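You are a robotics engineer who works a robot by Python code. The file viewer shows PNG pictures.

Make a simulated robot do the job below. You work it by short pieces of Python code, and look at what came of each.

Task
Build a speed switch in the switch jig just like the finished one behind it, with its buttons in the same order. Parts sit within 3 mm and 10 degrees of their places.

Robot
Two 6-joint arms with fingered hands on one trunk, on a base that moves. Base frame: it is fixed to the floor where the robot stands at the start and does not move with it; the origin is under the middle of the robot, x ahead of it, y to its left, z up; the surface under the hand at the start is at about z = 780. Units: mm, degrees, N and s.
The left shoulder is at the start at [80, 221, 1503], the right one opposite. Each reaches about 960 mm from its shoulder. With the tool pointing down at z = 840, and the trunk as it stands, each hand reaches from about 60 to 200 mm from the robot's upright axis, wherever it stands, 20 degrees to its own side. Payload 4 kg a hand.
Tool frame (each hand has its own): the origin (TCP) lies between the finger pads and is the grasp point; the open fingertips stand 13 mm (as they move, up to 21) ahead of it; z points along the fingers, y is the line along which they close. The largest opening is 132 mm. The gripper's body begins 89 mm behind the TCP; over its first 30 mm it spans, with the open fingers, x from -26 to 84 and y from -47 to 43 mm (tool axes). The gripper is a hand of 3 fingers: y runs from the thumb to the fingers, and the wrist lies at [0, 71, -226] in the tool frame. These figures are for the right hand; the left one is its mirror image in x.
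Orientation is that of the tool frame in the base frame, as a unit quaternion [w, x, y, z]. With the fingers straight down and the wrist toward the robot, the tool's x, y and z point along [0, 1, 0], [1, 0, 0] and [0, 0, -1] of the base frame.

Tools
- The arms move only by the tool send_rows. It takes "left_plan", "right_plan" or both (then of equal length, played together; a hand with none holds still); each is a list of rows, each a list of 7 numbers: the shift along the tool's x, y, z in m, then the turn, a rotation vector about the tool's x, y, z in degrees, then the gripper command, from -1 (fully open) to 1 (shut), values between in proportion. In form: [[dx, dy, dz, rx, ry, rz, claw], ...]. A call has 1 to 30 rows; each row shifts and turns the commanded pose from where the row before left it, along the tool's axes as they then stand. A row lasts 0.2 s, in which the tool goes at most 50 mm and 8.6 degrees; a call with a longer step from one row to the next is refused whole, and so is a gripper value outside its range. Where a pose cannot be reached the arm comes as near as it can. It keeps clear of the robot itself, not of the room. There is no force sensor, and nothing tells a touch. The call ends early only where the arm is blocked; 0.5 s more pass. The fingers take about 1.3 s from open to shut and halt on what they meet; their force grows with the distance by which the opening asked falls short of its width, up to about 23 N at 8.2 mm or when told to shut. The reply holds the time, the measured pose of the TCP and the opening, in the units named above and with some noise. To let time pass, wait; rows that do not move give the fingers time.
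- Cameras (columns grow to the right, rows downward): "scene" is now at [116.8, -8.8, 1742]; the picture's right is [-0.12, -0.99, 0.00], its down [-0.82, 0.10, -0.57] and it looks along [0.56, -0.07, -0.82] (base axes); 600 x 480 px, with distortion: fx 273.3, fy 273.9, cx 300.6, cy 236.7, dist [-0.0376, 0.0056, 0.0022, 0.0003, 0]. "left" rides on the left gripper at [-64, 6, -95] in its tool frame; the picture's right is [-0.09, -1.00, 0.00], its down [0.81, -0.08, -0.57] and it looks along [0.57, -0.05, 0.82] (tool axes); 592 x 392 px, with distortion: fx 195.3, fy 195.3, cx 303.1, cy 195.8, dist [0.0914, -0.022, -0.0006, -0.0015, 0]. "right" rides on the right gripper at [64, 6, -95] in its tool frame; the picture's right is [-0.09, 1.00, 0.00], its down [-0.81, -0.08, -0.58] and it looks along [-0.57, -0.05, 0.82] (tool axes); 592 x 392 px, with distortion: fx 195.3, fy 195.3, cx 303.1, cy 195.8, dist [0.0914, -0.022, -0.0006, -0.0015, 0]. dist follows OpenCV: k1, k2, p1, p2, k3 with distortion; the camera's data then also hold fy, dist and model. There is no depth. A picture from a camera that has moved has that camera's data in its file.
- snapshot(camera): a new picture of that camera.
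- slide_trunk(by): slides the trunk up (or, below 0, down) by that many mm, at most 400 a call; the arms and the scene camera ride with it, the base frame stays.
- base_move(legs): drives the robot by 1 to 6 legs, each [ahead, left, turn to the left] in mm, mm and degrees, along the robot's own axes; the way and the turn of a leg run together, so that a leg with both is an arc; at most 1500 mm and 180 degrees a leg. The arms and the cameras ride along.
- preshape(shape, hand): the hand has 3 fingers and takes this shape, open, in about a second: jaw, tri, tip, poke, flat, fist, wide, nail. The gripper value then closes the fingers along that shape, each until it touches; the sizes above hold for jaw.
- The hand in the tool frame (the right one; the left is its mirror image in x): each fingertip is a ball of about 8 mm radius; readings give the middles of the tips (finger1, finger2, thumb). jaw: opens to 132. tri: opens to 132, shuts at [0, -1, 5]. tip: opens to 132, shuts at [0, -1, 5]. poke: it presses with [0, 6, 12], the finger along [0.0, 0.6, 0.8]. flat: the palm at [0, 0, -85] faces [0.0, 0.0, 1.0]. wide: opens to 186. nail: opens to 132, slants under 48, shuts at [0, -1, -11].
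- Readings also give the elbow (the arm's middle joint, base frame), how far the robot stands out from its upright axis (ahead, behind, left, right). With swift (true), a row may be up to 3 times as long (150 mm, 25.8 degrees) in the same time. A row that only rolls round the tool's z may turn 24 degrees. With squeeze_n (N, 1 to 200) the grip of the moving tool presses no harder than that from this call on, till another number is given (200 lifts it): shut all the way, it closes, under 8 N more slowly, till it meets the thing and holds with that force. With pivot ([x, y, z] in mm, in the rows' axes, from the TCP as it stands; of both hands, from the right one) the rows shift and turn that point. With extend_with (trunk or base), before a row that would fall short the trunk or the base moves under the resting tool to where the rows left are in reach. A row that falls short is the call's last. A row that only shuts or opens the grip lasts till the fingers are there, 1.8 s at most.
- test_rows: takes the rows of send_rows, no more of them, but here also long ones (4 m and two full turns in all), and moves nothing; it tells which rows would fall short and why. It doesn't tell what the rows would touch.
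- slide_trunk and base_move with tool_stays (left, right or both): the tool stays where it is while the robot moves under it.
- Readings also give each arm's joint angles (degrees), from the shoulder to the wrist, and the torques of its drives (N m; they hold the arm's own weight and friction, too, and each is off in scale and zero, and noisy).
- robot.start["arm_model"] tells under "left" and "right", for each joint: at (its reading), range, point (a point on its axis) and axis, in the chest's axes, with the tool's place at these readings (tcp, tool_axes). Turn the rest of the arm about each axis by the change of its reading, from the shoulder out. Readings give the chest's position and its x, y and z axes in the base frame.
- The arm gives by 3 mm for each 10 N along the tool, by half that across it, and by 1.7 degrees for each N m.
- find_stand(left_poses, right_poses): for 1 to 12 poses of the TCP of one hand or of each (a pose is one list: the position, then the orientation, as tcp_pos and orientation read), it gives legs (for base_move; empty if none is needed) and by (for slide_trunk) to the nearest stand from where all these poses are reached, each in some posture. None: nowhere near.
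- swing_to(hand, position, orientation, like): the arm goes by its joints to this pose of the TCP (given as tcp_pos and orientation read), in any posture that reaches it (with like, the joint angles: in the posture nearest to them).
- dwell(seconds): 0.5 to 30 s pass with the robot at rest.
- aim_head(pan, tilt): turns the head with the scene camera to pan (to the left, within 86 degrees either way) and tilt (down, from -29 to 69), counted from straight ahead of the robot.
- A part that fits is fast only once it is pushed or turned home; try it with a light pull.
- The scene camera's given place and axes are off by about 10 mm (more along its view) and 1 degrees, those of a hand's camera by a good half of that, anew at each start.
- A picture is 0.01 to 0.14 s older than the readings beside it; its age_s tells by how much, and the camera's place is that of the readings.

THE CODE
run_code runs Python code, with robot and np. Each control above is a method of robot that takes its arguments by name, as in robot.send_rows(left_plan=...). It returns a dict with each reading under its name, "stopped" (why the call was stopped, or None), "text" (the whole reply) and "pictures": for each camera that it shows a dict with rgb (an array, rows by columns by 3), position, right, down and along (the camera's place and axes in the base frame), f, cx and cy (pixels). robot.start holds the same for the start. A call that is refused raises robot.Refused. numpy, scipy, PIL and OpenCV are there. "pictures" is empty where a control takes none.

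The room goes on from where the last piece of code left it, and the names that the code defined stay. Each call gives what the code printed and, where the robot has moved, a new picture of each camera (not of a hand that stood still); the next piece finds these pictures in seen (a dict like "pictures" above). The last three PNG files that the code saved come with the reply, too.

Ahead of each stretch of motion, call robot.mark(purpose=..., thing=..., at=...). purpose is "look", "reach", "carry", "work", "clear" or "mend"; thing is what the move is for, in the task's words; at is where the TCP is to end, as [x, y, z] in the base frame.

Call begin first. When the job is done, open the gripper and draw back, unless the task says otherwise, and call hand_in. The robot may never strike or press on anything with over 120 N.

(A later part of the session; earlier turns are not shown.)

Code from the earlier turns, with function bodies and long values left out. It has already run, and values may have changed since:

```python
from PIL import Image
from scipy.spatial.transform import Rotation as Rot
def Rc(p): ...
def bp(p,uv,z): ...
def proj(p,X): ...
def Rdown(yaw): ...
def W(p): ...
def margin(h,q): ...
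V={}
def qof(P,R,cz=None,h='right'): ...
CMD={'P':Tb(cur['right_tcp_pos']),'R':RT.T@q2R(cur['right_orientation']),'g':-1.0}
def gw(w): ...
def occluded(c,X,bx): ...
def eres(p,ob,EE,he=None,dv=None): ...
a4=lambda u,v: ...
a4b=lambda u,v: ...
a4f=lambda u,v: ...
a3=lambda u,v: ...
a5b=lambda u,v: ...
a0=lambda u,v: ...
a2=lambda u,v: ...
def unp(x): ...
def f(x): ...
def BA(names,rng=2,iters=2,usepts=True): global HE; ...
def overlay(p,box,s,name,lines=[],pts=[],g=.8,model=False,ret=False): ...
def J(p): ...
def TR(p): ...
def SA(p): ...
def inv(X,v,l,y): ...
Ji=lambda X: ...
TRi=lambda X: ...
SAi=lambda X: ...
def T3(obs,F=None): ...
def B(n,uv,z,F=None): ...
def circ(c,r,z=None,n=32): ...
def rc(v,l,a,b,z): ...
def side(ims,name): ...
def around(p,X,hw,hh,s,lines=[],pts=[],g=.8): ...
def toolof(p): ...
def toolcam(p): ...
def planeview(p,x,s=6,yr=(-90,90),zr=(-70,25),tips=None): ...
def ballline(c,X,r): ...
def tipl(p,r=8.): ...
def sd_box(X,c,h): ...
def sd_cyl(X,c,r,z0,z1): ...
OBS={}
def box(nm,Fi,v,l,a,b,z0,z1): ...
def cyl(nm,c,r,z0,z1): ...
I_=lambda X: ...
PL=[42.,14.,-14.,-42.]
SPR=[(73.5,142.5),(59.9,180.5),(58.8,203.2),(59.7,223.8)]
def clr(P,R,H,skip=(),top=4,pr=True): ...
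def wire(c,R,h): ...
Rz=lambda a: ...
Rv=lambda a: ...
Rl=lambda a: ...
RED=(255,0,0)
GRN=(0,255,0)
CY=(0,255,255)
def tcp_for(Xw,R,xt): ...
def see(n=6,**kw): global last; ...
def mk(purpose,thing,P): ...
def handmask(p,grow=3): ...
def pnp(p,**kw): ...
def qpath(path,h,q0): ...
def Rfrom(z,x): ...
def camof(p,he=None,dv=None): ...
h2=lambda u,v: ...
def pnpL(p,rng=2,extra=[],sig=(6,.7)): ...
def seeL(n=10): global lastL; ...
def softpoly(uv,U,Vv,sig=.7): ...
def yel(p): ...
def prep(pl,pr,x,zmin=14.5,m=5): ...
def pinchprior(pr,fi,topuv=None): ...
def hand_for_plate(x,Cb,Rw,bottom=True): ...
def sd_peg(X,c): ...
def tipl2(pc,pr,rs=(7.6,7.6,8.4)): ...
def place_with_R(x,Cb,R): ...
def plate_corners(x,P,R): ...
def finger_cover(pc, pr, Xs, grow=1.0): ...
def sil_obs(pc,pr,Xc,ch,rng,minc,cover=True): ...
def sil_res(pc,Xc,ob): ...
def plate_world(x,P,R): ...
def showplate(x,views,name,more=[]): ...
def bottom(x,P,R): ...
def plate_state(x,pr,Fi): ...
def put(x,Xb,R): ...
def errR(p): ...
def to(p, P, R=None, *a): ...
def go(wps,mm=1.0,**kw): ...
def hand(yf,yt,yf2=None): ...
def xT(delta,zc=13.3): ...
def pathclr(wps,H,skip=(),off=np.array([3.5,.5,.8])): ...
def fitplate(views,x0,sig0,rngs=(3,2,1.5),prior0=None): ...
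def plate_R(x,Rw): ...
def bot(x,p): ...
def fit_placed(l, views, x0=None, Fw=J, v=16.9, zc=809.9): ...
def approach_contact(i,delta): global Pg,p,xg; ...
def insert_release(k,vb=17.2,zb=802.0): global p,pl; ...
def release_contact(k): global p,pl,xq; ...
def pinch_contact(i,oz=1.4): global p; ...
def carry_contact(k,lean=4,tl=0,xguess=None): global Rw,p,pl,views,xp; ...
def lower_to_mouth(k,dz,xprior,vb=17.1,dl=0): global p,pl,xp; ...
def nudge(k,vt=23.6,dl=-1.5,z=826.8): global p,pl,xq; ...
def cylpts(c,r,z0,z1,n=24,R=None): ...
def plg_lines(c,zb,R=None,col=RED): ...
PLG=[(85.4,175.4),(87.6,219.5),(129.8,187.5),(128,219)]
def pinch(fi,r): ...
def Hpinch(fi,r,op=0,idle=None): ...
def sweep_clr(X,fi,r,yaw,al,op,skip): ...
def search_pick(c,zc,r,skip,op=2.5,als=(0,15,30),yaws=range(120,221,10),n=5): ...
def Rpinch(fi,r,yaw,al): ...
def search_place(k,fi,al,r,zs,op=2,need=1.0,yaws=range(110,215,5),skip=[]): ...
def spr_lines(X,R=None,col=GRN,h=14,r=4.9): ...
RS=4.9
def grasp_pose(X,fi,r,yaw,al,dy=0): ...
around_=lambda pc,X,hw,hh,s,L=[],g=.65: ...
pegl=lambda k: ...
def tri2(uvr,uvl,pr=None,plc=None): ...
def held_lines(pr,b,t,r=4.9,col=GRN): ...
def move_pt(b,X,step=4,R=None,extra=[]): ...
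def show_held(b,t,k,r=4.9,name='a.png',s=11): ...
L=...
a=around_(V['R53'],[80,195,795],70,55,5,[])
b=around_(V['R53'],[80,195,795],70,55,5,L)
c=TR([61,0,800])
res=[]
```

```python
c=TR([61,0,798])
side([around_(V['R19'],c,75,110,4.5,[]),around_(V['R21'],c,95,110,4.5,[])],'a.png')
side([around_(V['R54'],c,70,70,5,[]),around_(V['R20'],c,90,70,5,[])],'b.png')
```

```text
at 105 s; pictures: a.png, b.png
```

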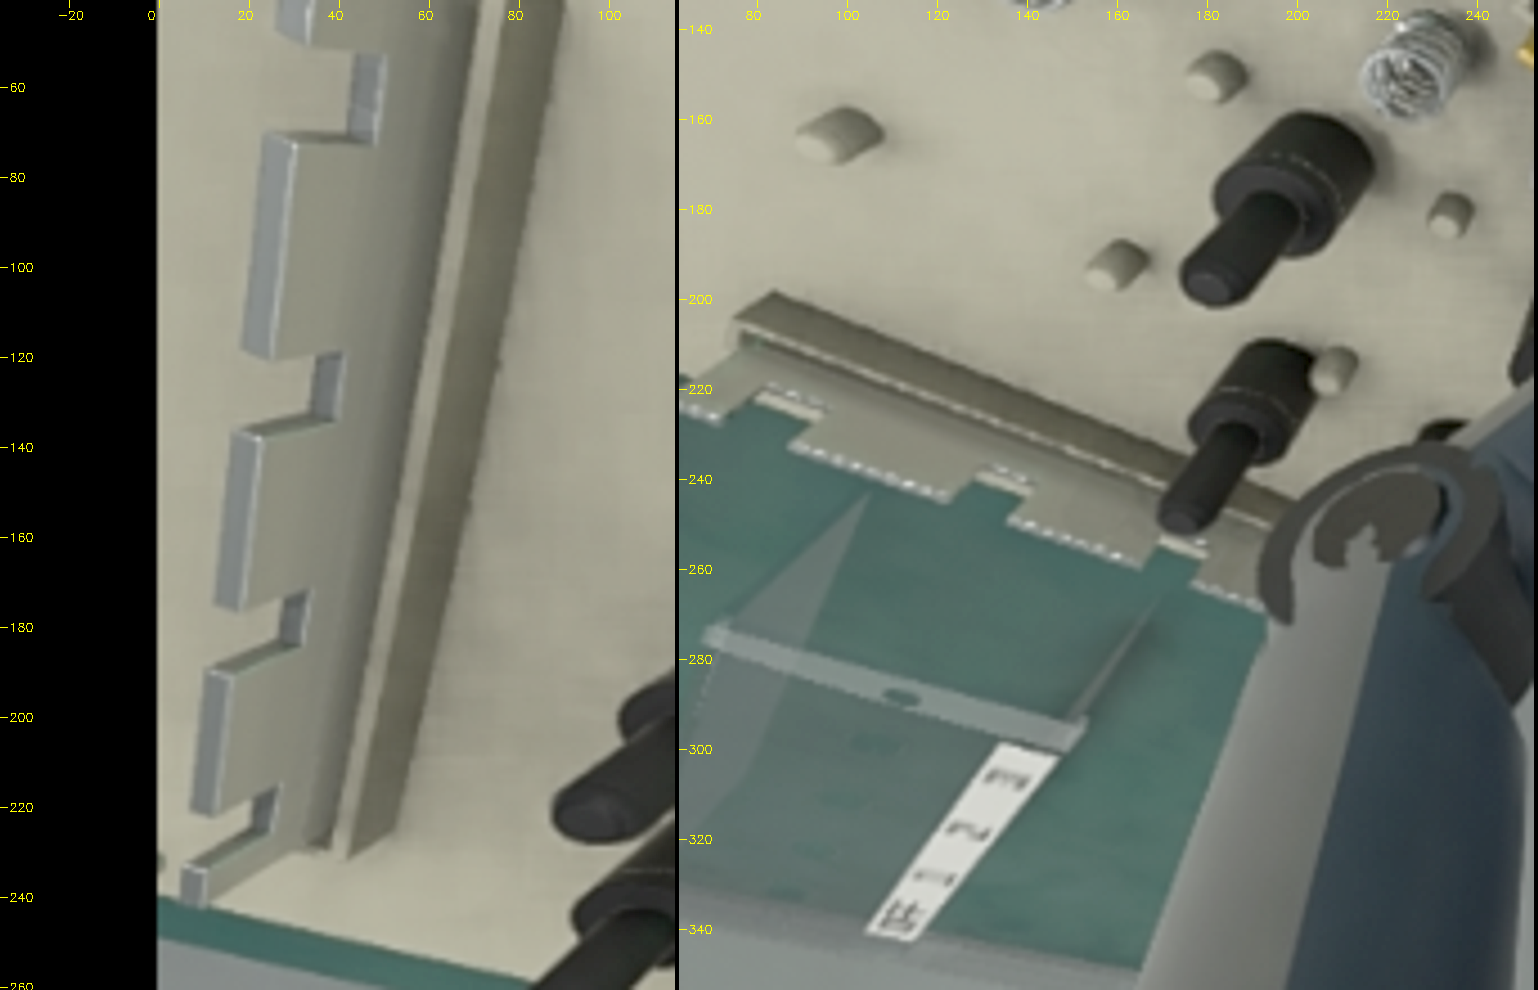

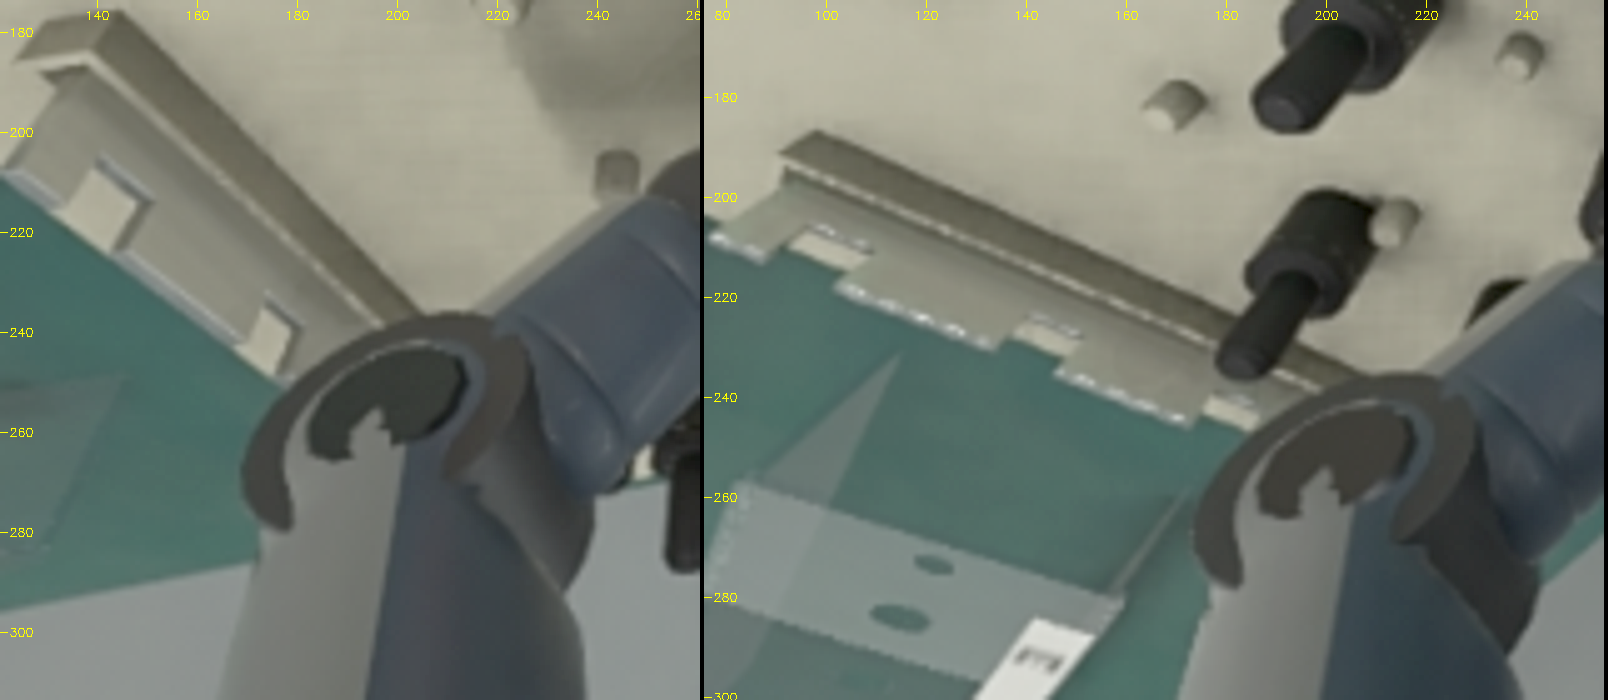

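```python
BARP=dict(L=52.5,H=18,t=1.5,nw=4,nd=7)
def bar_prof(b=BARP):
    L,H,nw,nd=b['L'],b['H'],b['nw'],b['nd']; pts=[(-L,0),(-L,H)]
    for l in (-42,-14,14,42): pts+=[(l-nw,H),(l-nw,H-nd),(l+nw,H-nd),(l+nw,H)]
    return np.array(pts+[(L,H),(L,0),(-L,0)],float)
def bar_lines(C,R,b=BARP,sides=(-1,1)):
    pr=bar_prof(b); out=[]
    for s in sides:
        X=np.c_[np.full(len(pr),s*b['t']),pr]; X=np.concatenate([np.linspace(X[i],X[i+1],4) for i in range(len(X)-1)])
        out.append((np.array(C)+X@R.T,GRN if s<0 else RED))
    return out
ex=TR([1,0,0])-TR([0,0,0]); RTR=np.array([ex,[-ex[1],ex[0],0],[0,0,1]]).T
L=bar_lines(TR([61,0,787.3]),RTR)
c=TR([61,0,798])
side([around_(V['R19'],c,50,110,4.5,L),around_(V['R21'],c,95,70,5,L)],'a.png')
side([around_(V['R54'],c,70,70,5,L),around_(V['R16'],c,50,100,4.5,L)],'b.png')
```

```text
at 105 s; pictures: a.png, b.png
```

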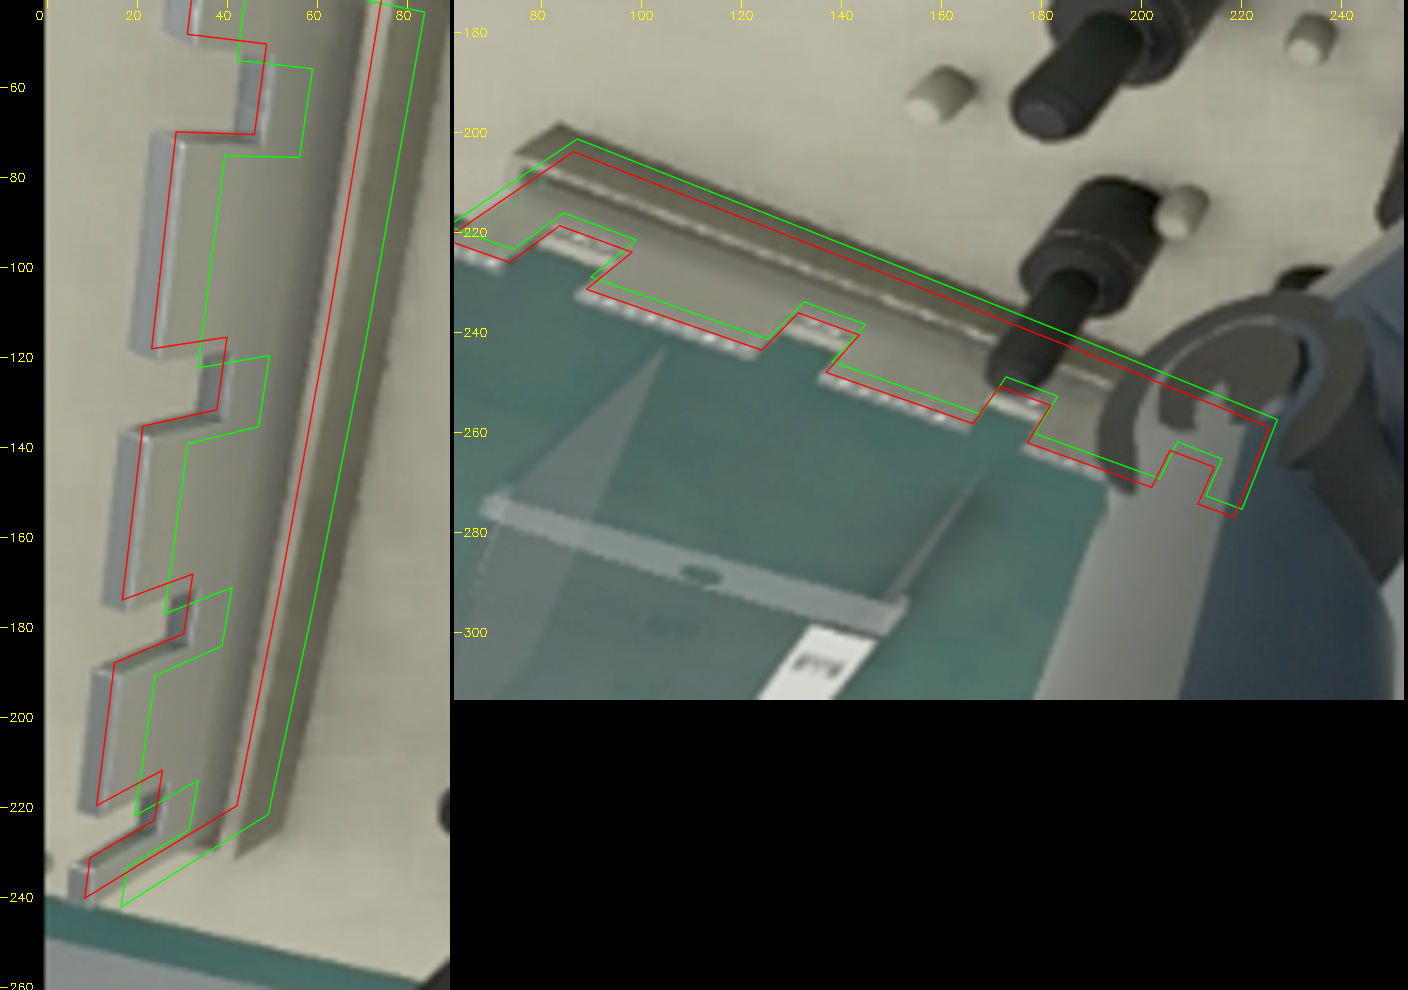

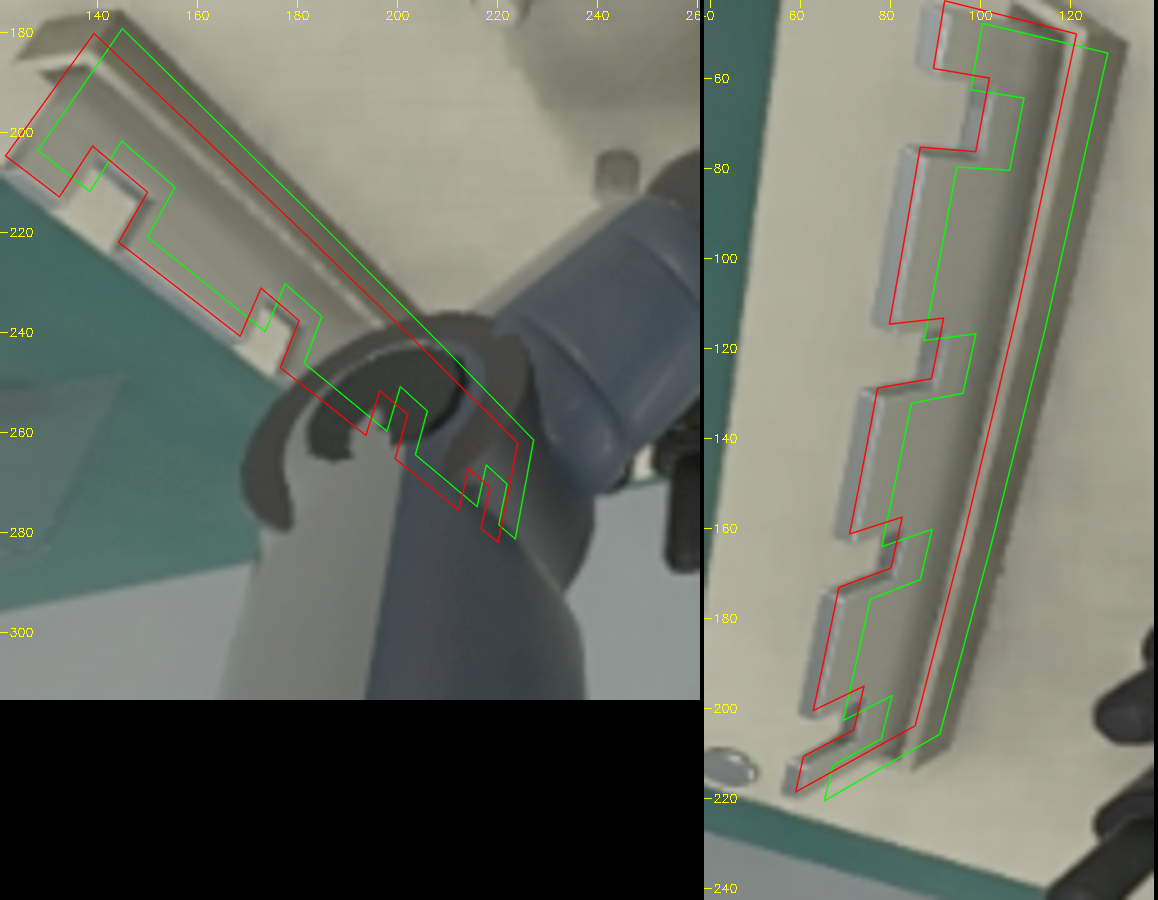

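```python
BARP.update(t=1.05,L=53,H=18,nd=6.3)
BC=TR([63.4,0.9,787.3])
L=bar_lines(BC,RTR)+[(np.array([TR(x) for x in rc(63.4,0.6,4.2,56,z)]),CY) for z in (787.3,794.3)]
c=TR([61,0,798])
side([around_(V['R19'],c,50,110,4.5,L),around_(V['R21'],c,95,70,5,L)],'a.png')
side([around_(V['R54'],c,70,70,5,L),around_(V['R16'],c,50,100,4.5,L)],'b.png')
L=[(np.array([J(x) for x in rc(-17.1,0,a,b,z)]),CY) for a,b,z in ((2.4,54,805.3),(4.2,56,805.3))]
side([around_(V['R51'],J([-17,0,805]),90,130,3.5,L),around_(V['R56'],J([-17,0,805]),60,90,5,L)],'c.png')
```

```text
at 105 s; pictures: a.png, b.png, c.png
```

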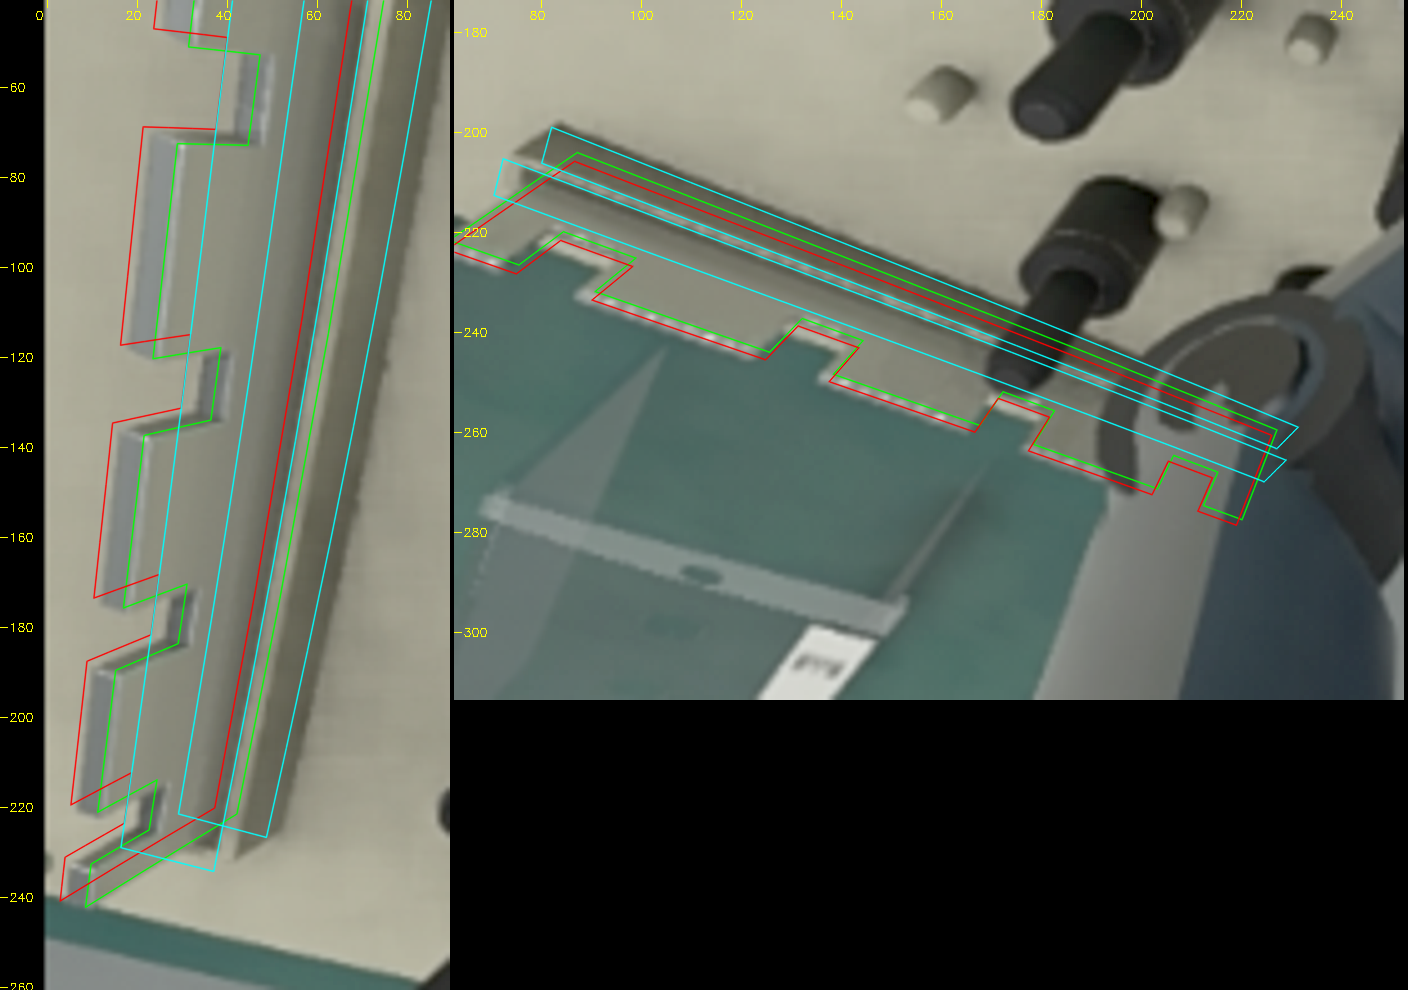

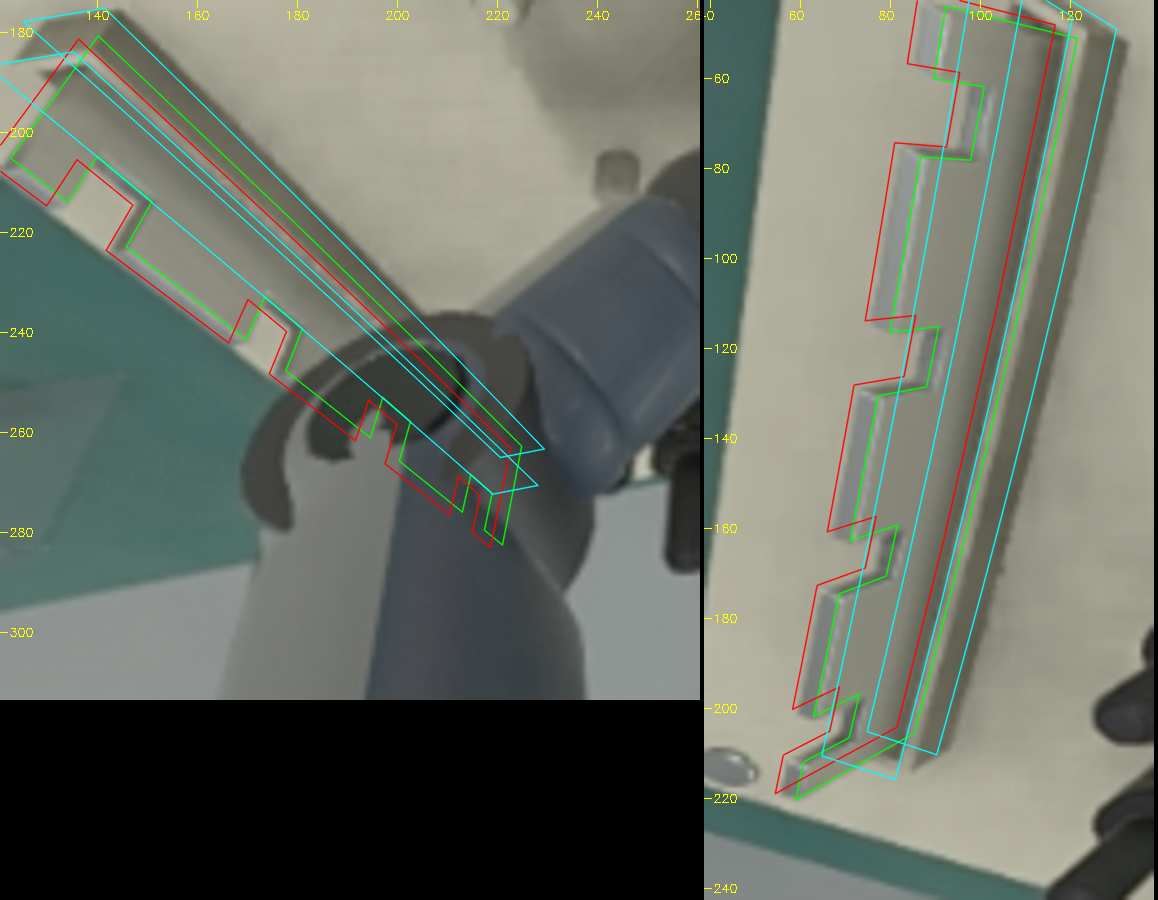

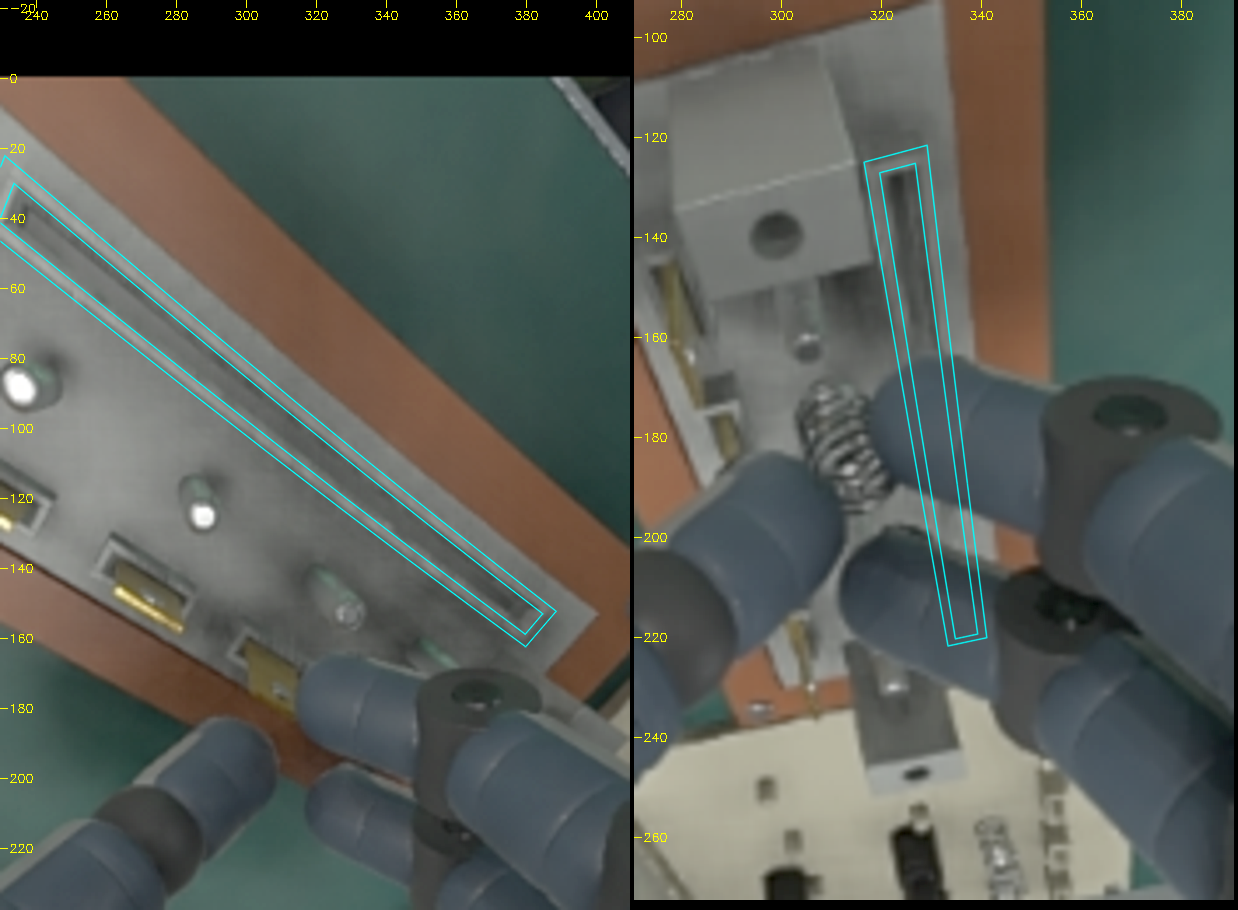

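```python
BC=TR([63.25,0.8,787.3])
box('tbar',TRi,63.25,0.8,1.05,53,787,805.3); box('tbrim',TRi,63.25,0.6,4.1,56.3,787,793.5)
cyl('s3',J([0,PL[3],0])[:2],4.9,798,812.2)
def jplg(k,on=True):
    c=J([0,PL[k],0])[:2]
    if on: cyl('jpb%d'%k,c,7,812.2,827.2); cyl('jps%d'%k,c,3.6,827,844.2)
    else: OBS.pop('jpb%d'%k,None); OBS.pop('jps%d'%k,None)
print('bar centre grip');
for l in (0,-28):
  for tl in (0,5):
    R=Rv(0)@Rl(tl)@Rdown(180-0.47); X=TR([63.25,0.8+l,801.5]); P=X-R@np.array([0,-.3,4.3])
    print(l,tl,R[:,2].round(2),end=' '); clr(P,R,hand(9+3,-9.6-3),skip=['tbar'])
print('SPR1 without plunger0'); sk=['tpb0','tps0']
o=search_pick(SPR[1],799,RS,['ts1']+sk,op=2.5,als=(0,10,20),yaws=range(130,221,10),n=40)
```

```text
bar centre grip
0 0 [ 0.  0. -1.] [(-5.9, 'tps2', 'f2:10'), (3.0, 'tpb2', 'f2:5'), (3.2, 'tbrim', 'th:0'), (6.7, 'tray', 'f1:0')]
0 5 [-0.09  0.   -1.  ] [(-3.2, 'tps2', 'f2:8'), (2.5, 'tbrim', 'th:0'), (4.9, 'tpb2', 'f2:4'), (5.6, 'tray', 'th:0')]
-28 0 [ 0.  0. -1.] [(3.2, 'tbrim', 'th:0'), (6.7, 'tray', 'f1:0'), (12.9, 'table', 'f1:0'), (13.6, 'tps2', 'f2:10')]
-28 5 [-0.09  0.   -1.  ] [(2.5, 'tbrim', 'th:0'), (5.6, 'tray', 'th:0'), (11.8, 'table', 'th:0'), (14.4, 'tps2', 'f2:10')]
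SPR1 without plunger0
[(np.float64(-0.5), 'f2', 210, 0, 14), (np.float64(-0.6), 'f2', 220, 0, 3), (np.float64(-0.5), 'f2', 210, 10, 13), (np.float64(-0.5), 'f2', 220, 10, 3), (np.float64(-0.4), 'f2', 210, 20, 12), (np.float64(-0.7), 'f1', 210, 20, 12), (np.float64(-0.9), 'f1', 210, 10, 14), (np.float64(-1.0), 'f2', 150, 10, 8), (np.float64(-0.9), 'f2', 150, 20, 4), (np.float64(-1.5), 'f1', 220, 10, 3), (np.float64(-2.2), 'f2', 200, 0, 25), (np.float64(-2.2), 'f2', 200, 10, 23), (np.float64(-2.1), 'f2', 200, 20, 20), (np.float64(-2.2), 'f1', 200, 20, 23), (np.float64(-2.2), 'f2', 220, 20, 2), (np.float64(-2.4), 'f1', 200, 10, 25), (np.float64(-2.5), 'f2', 140, 10, 3), (np.float64(-2.5), 'f2', 160, 10, 13), (np.float64(-2.4), 'f2', 160, 20, 9), (np.float64(-2.7), 'f1', 150, 20, 25), (np.float64(-3.0), 'f1', 190, 20, 34), (np.float64(-3.4), 'f2', 170, 20, 13), (np.float64(-3.4), 'f2', 190, 20, 22), (np.float64(-3.6), 'f2', 170, 10, 18), (np.float64(-3.6), 'f2', 190, 10, 27), (np.float64(-3.8), 'f2', 190, 0, 34), (np.float64(-3.7), 'f1', 130, 20, 14), (np.float64(-3.8), 'f1', 140, 20, 20), (np.float64(-4.0), 'f2', 150, 0, 13), (np.float64(-3.9), 'f2', 180, 20, 17), (np.float64(-4.1), 'f2', 180, 10, 23), (np.float64(-4.0), 'f1', 160, 20, 30), (np.float64(-4.3), 'f2', 180, 0, 30), (np.float64(-4.4), 'f1', 200, 0, 26), (np.float64(-4.4), 'f1', 210, 0, 16), (np.float64(-4.4), 'f1', 220, 0, 5), (np.float64(-4.2), 'f1', 180, 20, 37), (np.float64(-4.4), 'f2', 140, 0, 7), (np.float64(-4.4), 'f2', 160, 0, 18), (np.float64(-4.4), 'f2', 170, 0, 24)]
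at 105 s; pictures: none, as the robot has not moved
```

```python
def sweep2(X,fi,r,yaw,al,op,skip):
    c=pinch(fi,r)[0]; R=Rpinch(fi,r,yaw,al); P=np.array(X)-R@c
    H=np.r_[Hpinch(fi,r,op),Hpinch(fi,r,0,4.)]; Xs=P+H[:,:3]@R.T
    o=sorted((round(float((f(Xs)-H[:,3]).min()),1),k) for k,f in OBS.items() if k not in skip)
    return o[:2],P,R
def sp(X,r,skip,op=2.5,als=(0,10,20),yaws=range(130,221,10),fis=(0,1),n=6,up=30):
    out=[]
    for fi in fis:
        for al in als:
            for yaw in yaws:
                o,P,R=sweep2(X,fi,r,yaw,al,op,skip); m=min(margin('right',qof(P,R)),margin('right',qof(P+[0,0,up],R)))
                if m>3: out.append((o[0][0]-al*.02,'f%d'%(fi+1),yaw,al,round(m),o))
    out.sort(key=lambda x:-x[0])
    for x in out[:n]: print('  ',x[1:])
    return out
for k in OBS:
    if k.startswith('tpeg'): print(k,OBS[k].__closure__[0].cell_contents,[c.cell_contents for c in OBS[k].__closure__[1:]])
for z in (799.5,):
    print('SPR1 no plg0'); sp([*SPR[1],z],RS,['ts1','tpb0','tps0'],op=2);
    print('SPR2 no plg0'); sp([*SPR[2],z],RS,['ts2','tpb0','tps0'],op=2);
    print('SPR2 no plg0,spr1'); sp([*SPR[2],z],RS,['ts2','ts1','tpb0','tps0'],op=2);
    print('SPR3 no plg1'); sp([*SPR[3],z],RS,['ts3','tpb1','tps1'],op=2);
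    print('SPR2 no plg1,spr3'); sp([*SPR[2],z],RS,['ts3','ts2','tpb1','tps1'],op=2);
    print('SPR2 no plg1'); sp([*SPR[2],z],RS,['ts2','tpb1','tps1'],op=2);
    print('SPR1 alone with plg0'); sp([*SPR[1],z],RS,['ts3','ts2','ts1','tpb1','tps1'],op=2);
    print('SPR1 alone'); sp([*SPR[1],z],RS,['ts3','ts2','ts1','tpb1','tps1','tpb0','tps0'],op=2);
```

```text
tpega0 [ 80.8  126.58   0.  ] [2.7, 780, 793]
tpega1 [ 81.08 160.58   0.  ] [2.7, 780, 793]
tpega2 [ 81.36 194.58   0.  ] [2.7, 780, 793]
tpega3 [ 81.64 228.58   0.  ] [2.7, 780, 793]
tpegb0 [120.8  126.25   0.  ] [2.7, 780, 793]
tpegb1 [121.08 160.25   0.  ] [2.7, 780, 793]
tpegb2 [121.36 194.25   0.  ] [2.7, 780, 793]
tpegb3 [121.64 228.25   0.  ] [2.7, 780, 793]
SPR1 no plg0
   ('f2', 220, 0, 3, [(-0.0, 'trim1'), (1.6, 'trim2')])
   ('f2', 220, 10, 3, [(0.0, 'trim1'), (1.7, 'trim2')])
   ('f2', 210, 0, 14, [(-0.3, 'trim2'), (2.0, 'trim1')])
   ('f2', 210, 10, 13, [(-0.2, 'trim2'), (2.2, 'trim1')])
   ('f1', 210, 20, 12, [(-0.1, 'trim1'), (0.7, 'ts2')])
   ('f1', 210, 10, 14, [(-0.4, 'trim2'), (-0.2, 'trim1')])
SPR2 no plg0
   ('f2', 160, 20, 9, [(0.7, 'trim3'), (1.0, 'ts1')])
   ('f2', 160, 10, 13, [(-0.1, 'trim2'), (0.3, 'ts1')])
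   ('f2', 150, 10, 8, [(-0.7, 'trim2'), (-0.5, 'ts1')])
   ('f2', 150, 20, 5, [(-0.5, 'ts3'), (-0.4, 'ts1')])
   ('f2', 170, 20, 14, [(-1.5, 'ts1'), (0.9, 'trim2')])
   ('f1', 130, 20, 14, [(-2.3, 'ts3'), (-1.6, 'trim2')])
SPR2 no plg0,spr1
   ('f2', 170, 20, 14, [(0.9, 'trim2'), (1.0, 'tpega2')])
   ('f2', 160, 20, 9, [(0.7, 'trim3'), (2.0, 'ts3')])
   ('f2', 160, 10, 13, [(-0.1, 'trim2'), (0.6, 'trim3')])
   ('f2', 170, 10, 18, [(-0.1, 'trim2'), (1.3, 'tpega2')])
   ('f2', 150, 10, 8, [(-0.7, 'trim2'), (-0.2, 'ts3')])
   ('f2', 150, 20, 5, [(-0.5, 'ts3'), (0.3, 'trim3')])
SPR3 no plg1
   ('f1', 200, 20, 27, [(0.6, 'trim3'), (0.8, 'ts2')])
   ('f1', 200, 10, 28, [(-0.1, 'trim3'), (0.9, 'ts2')])
   ('f2', 150, 0, 13, [(-1.2, 'trim3'), (-1.1, 'ts2')])
   ('f2', 150, 10, 9, [(-1.1, 'ts2'), (-0.8, 'trim3')])
   ('f2', 150, 20, 6, [(-1.0, 'ts2'), (-0.8, 'trim3')])
   ('f1', 210, 10, 18, [(-1.4, 'ts2'), (-0.6, 'trim3')])
SPR2 no plg1,spr3
   ('f2', 160, 20, 9, [(0.7, 'trim3'), (1.0, 'ts1')])
   ('f2', 160, 10, 13, [(-0.1, 'trim2'), (0.3, 'ts1')])
   ('f1', 220, 10, 5, [(-1.0, 'ts1'), (0.5, 'trim2')])
   ('f1', 220, 0, 7, [(-1.5, 'trim2'), (-1.1, 'trim3')])
   ('f1', 210, 10, 16, [(-1.3, 'trim2'), (-0.1, 'trim3')])
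   ('f1', 210, 20, 14, [(-1.2, 'trim2'), (1.1, 'ts1')])
SPR2 no plg1
   ('f2', 160, 20, 9, [(0.7, 'trim3'), (1.0, 'ts1')])
   ('f2', 160, 10, 13, [(-0.1, 'trim2'), (0.3, 'ts1')])
   ('f2', 170, 20, 14, [(-1.5, 'ts1'), (0.9, 'trim2')])
   ('f1', 210, 10, 16, [(-2.2, 'ts3'), (-1.3, 'trim2')])
   ('f1', 210, 20, 14, [(-2.1, 'ts3'), (-1.2, 'trim2')])
   ('f1', 200, 0, 28, [(-2.7, 'trim2'), (-2.4, 'trim3')])
SPR1 alone with plg0
   ('f1', 210, 20, 12, [(-0.1, 'trim1'), (2.6, 'tpega2')])
   ('f1', 210, 10, 14, [(-0.4, 'trim2'), (-0.2, 'trim1')])
   ('f2', 150, 10, 8, [(-1.1, 'tps0'), (-0.9, 'tpb0')])
   ('f2', 220, 10, 3, [(-1.2, 'tpb0'), (0.0, 'trim1')])
   ('f2', 220, 0, 3, [(-1.5, 'tpb0'), (-0.0, 'trim1')])
   ('f1', 200, 10, 25, [(-1.7, 'trim1'), (-0.1, 'trim2')])
SPR1 alone
   ('f1', 170, 10, 29, [(0.6, 'trim1'), (1.4, 'trim2')])
   ('f1', 170, 20, 34, [(0.7, 'trim1'), (2.0, 'trim2')])
   ('f2', 220, 0, 3, [(-0.0, 'trim1'), (1.6, 'trim2')])
   ('f2', 220, 10, 3, [(0.0, 'trim1'), (1.7, 'trim2')])
   ('f1', 160, 0, 19, [(-0.3, 'trim2'), (2.4, 'trim1')])
   ('f2', 210, 0, 14, [(-0.3, 'trim2'), (2.0, 'trim1')])
at 105 s; pictures: none, as the robot has not moved
```

```python
print([c.cell_contents for c in OBS['trim2'].__closure__][:])
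o=sp([*SPR[2],799.6],RS,['ts2'],op=2,als=(15,20,25,30),yaws=range(155,176,3),fis=(1,),n=8)
fi,yaw,al=1,163,25
for k in (0,1,2): print(k,search_place(k,fi,al,RS,np.arange(838,824,-.5),op=1.5,need=.8))
Pg,Rg=grasp_pose([*SPR[2],799.6],fi,RS,yaw,al); print(Pg,Rg[:,2])
H=Hpinch(fi,RS,2.2)
for dz in (40,30,25,20,15,10,5,0): print(dz,round(margin('right',qof(Pg+[0,0,dz],Rg))),end=' '); clr(Pg+[0,0,dz],Rg,H,skip=[])
print(pinch(fi,RS))
```

```text
[<function <lambda> at 0x7f0c76df45e0>, 3.3, 8.9, 17, -61.6, 780, 795.3]
   ('f2', 164, 30, 9, [(1.1, 'tpega2'), (1.2, 'trim3')])
   ('f2', 161, 20, 10, [(0.8, 'ts1'), (0.9, 'trim3')])
   ('f2', 161, 25, 8, [(0.9, 'trim3'), (1.5, 'ts1')])
   ('f2', 164, 25, 10, [(0.8, 'ts1'), (1.2, 'trim3')])
   ('f2', 161, 30, 8, [(0.9, 'trim3'), (1.4, 'tpega2')])
   ('f2', 167, 30, 10, [(0.9, 'tpega2'), (1.3, 'ts1')])
   ('f2', 158, 15, 10, [(0.6, 'trim3'), (0.9, 'tps0')])
   ('f2', 158, 20, 8, [(0.6, 'trim3'), (1.3, 'ts1')])
0 [(np.float64(831.5), 180, 12), (np.float64(831.5), 185, 14), (np.float64(831.5), 190, 12), (np.float64(832.0), 175, 10)]
1 [(np.float64(829.0), 160, 5), (np.float64(830.0), 165, 7), (np.float64(831.0), 170, 9), (np.float64(831.5), 175, 11)]
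2 [(np.float64(828.0), 155, 3), (np.float64(829.0), 160, 5), (np.float64(830.0), 165, 8), (np.float64(831.0), 170, 10)]
[ 58.62 198.96 805.76] [-0.3  -0.3  -0.91]
40 8 [(19.6, 'tps0', 'th:0'), (25.6, 'tps1', 'th:1'), (31.1, 'ts2', 'th:0'), (31.4, 'ts1', 'th:0')]
30 9 [(12.9, 'tps0', 'th:2'), (19.6, 'tps1', 'th:4'), (21.5, 'ts2', 'th:0'), (22.0, 'ts1', 'th:0')]
25 10 [(10.0, 'tps0', 'th:4'), (16.9, 'ts2', 'th:0'), (17.1, 'tps1', 'th:5'), (17.4, 'ts1', 'th:0')]
20 11 [(7.5, 'tps0', 'th:5'), (12.4, 'ts2', 'th:0'), (13.1, 'ts1', 'th:0'), (13.9, 'ts3', 'f2:0')]
15 11 [(5.9, 'tps0', 'th:6'), (8.3, 'ts2', 'th:0'), (9.0, 'ts1', 'th:0'), (9.8, 'ts3', 'f2:0')]
10 12 [(4.7, 'ts2', 'th:0'), (5.2, 'tps0', 'th:8'), (5.7, 'ts1', 'th:0'), (6.4, 'ts3', 'f2:0')]
5 13 [(2.4, 'ts2', 'th:0'), (3.5, 'ts1', 'th:0'), (4.1, 'ts3', 'f2:0'), (4.3, 'trim3', 'f2:0')]
0 13 [(1.0, 'trim3', 'f2:0'), (1.4, 'tpega2', 'th:1'), (1.9, 'ts2', 'th:0'), (2.4, 'trim2', 'f2:0')]
(array([-6.16,  0.01,  4.25]), array([-0.46,  0.89,  0.  ]), np.float64(11.288895547031219), np.float64(-11.88889554703122))
at 105 s; pictures: none, as the robot has not moved
```

```python
fi,yaw,al=1,163,25
Xs=np.array([*SPR[2],799.6]); Pg,Rg=grasp_pose(Xs,fi,RS,yaw,al); off=np.array([2.8,0.3,.6])
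mk('reach','spring',Pg)
P0=CMD['P'].copy(); R0=CMD['R']
def slerp(Ra,Rb,t): return Ra@Rot.from_rotvec(Rot.from_matrix(Ra.T@Rb).as_rotvec()*t).as_matrix()
wps=[(P0+[0,0,8],None,None,8),(P0+[0,6,20],None,None,14),(np.array([68,120,858]),slerp(R0,Rg,.7),gw(14),45),(Pg+off+[0,-6,40],Rg,None,40),(Pg+off+[0,0,28],Rg,gw(10.6),14),(Pg+off+[0,0,18],Rg,None,10)]
pathclr(wps,Hpinch(fi,RS,3))
r=go(wps); p=see(); pl=seeL()
def spr_show(i,name='a.png'):
    L=tipl2(p,p)
    for j in range(1,4):
        if 'ts%d'%j in OBS: L+=spr_lines([*SPR[j],787.3])
    L2=tipl2(pl,p)
    for j in range(1,4):
        if 'ts%d'%j in OBS: L2+=spr_lines([*SPR[j],787.3])
    c=[*SPR[i],798]
    side([around_(p,c,36,42,9,L),around_(pl,c,34,34,11,L2)],name)
spr_show(2)
```

```text
clear [6.5, 18.7, 19.5, 16.8, 15.0, 44.1, 26.1, 16.4, 11.1, 6.2] margin [24, 23, 26, 19, 14, 10, 8, 8, 10, 11]
t 107.7 stop None T [ 58.6 198.3 822.8] rot [-20.4  14.9 -16.6] w 11.2 q [ -22.2   31.3   65.   -34.4 -105.  -120.3] chest 1343.0
 pnp n 131 med 0.04 dv [-1.31 -0.8   0.28 -0.    0.04 -0.01] sd [0.19 0.18 0.08]
  R62 tool [ 56.47 198.61 822.39] cmd-tool [4.96 0.64 1.97] roterr [-0.06  0.34  0.06] tips [[11.7, 12.7, 5.4], [-12.2, 13.2, 5.7], [0.2, -15.2, 3.9]]
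 pnpL n 236 med 0.13 dv [ 1.38 -4.67 -3.62 -0.13 -0.05  0.27] sd [0.24 0.17 0.15 0.03 0.03 0.04]
at 108 s; pictures: scene, right, a.png
```

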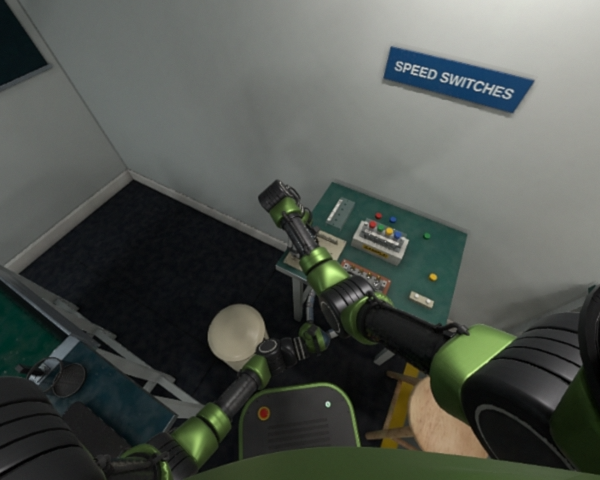

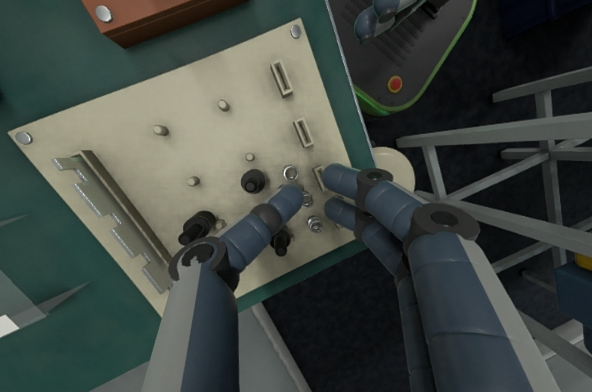

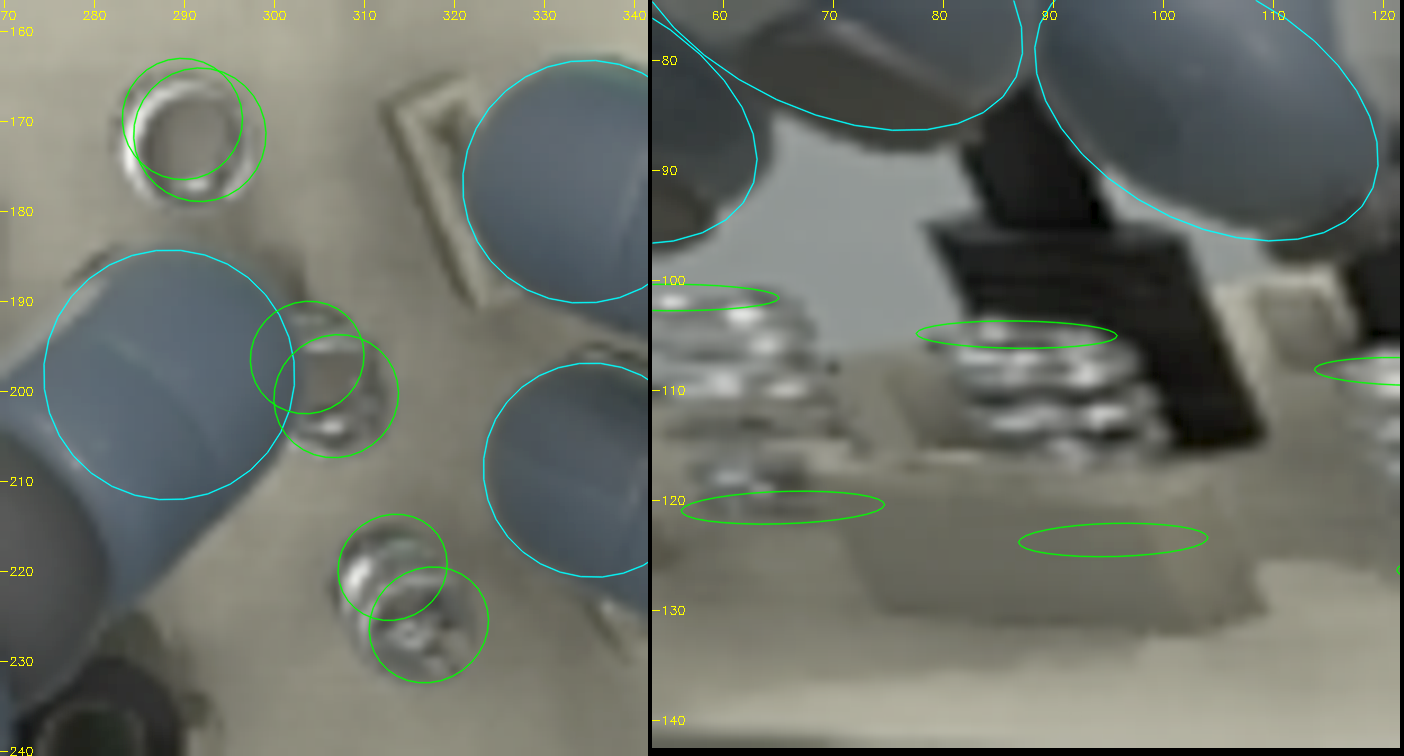

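```python
side([overlay(p,(276,156,330,240),11,None,[],g=.7,ret=True),overlay(p,(170,160,300,262),7,None,[l for c in PLG for l in plg_lines(c,787.3)],g=.5,ret=True)],'a.png')
```

```text
at 108 s; pictures: a.png
```

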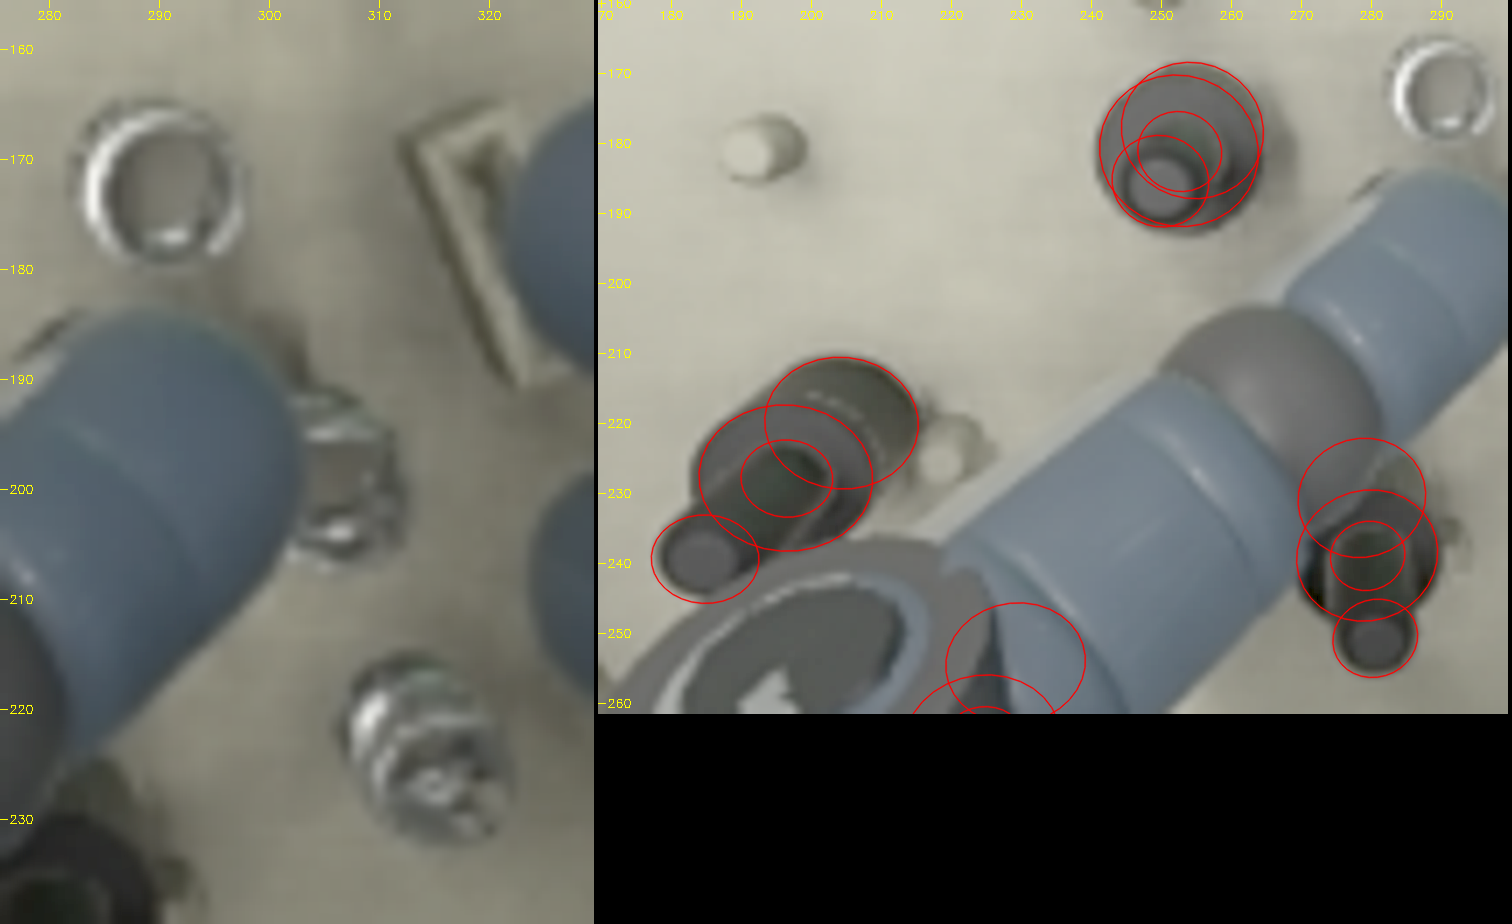

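```python
new=[bp(camof(p),uv,801.3) for uv in ((290.3,172.1),(305.7,200.4),(315.8,225.9))]; print(np.round(new,1))
for j,x in zip((1,2,3),new): SPR[j]=tuple(x[:2]); cyl('ts%d'%j,SPR[j],4.9,787,801.3)
o=sp([*SPR[2],799.6],RS,['ts2'],op=2,als=(25,),yaws=range(159,170,2),fis=(1,),n=8)
Xs=np.array([*SPR[2],799.6]); Pg,Rg=grasp_pose(Xs,fi,RS,yaw,al); t=p['tips']; H=hand(t[0][1],t[2][1],t[1][1])
# centre between the actual open tips
mid=(np.array(t[1])+np.array(t[2]))/2; print(mid,pinch(fi,RS)[0])
for dz in (5,0): clr(Pg+[0,0,dz],Rg,H,skip=[],top=6)
```

```text
[[ 60.9 180.4 801.3]
 [ 59.5 202.7 801.3]
 [ 60.6 223.3 801.3]]
   ('f2', 161, 25, 8, [(1.3, 'trim3'), (1.5, 'tpega2')])
   ('f2', 159, 25, 7, [(1.1, 'ts1'), (1.2, 'trim3')])
   ('f2', 163, 25, 9, [(1.1, 'ts1'), (1.2, 'tpega2')])
   ('f2', 165, 25, 10, [(0.7, 'ts1'), (0.9, 'tpega2')])
   ('f2', 167, 25, 11, [(0.3, 'ts1'), (0.7, 'tpega2')])
   ('f2', 169, 25, 11, [(-0.1, 'ts1'), (0.6, 'tpega2')])
[-6.  -1.   4.8] [-6.16  0.01  4.25]
[(2.3, 'ts2', 'f2:0'), (3.4, 'ts1', 'th:0'), (4.2, 'tpb0', 'th:3'), (4.2, 'ts3', 'f2:0'), (4.3, 'tps0', 'th:7'), (4.6, 'tpega2', 'th:0')]
[(0.4, 'tpega2', 'th:1'), (1.6, 'trim3', 'f2:1'), (1.7, 'ts2', 'f2:0'), (2.1, 'tpb0', 'th:5'), (2.2, 'trim2', 'f2:0'), (3.1, 'ts1', 'th:0')]
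at 108 s; pictures: none, as the robot has not moved
```

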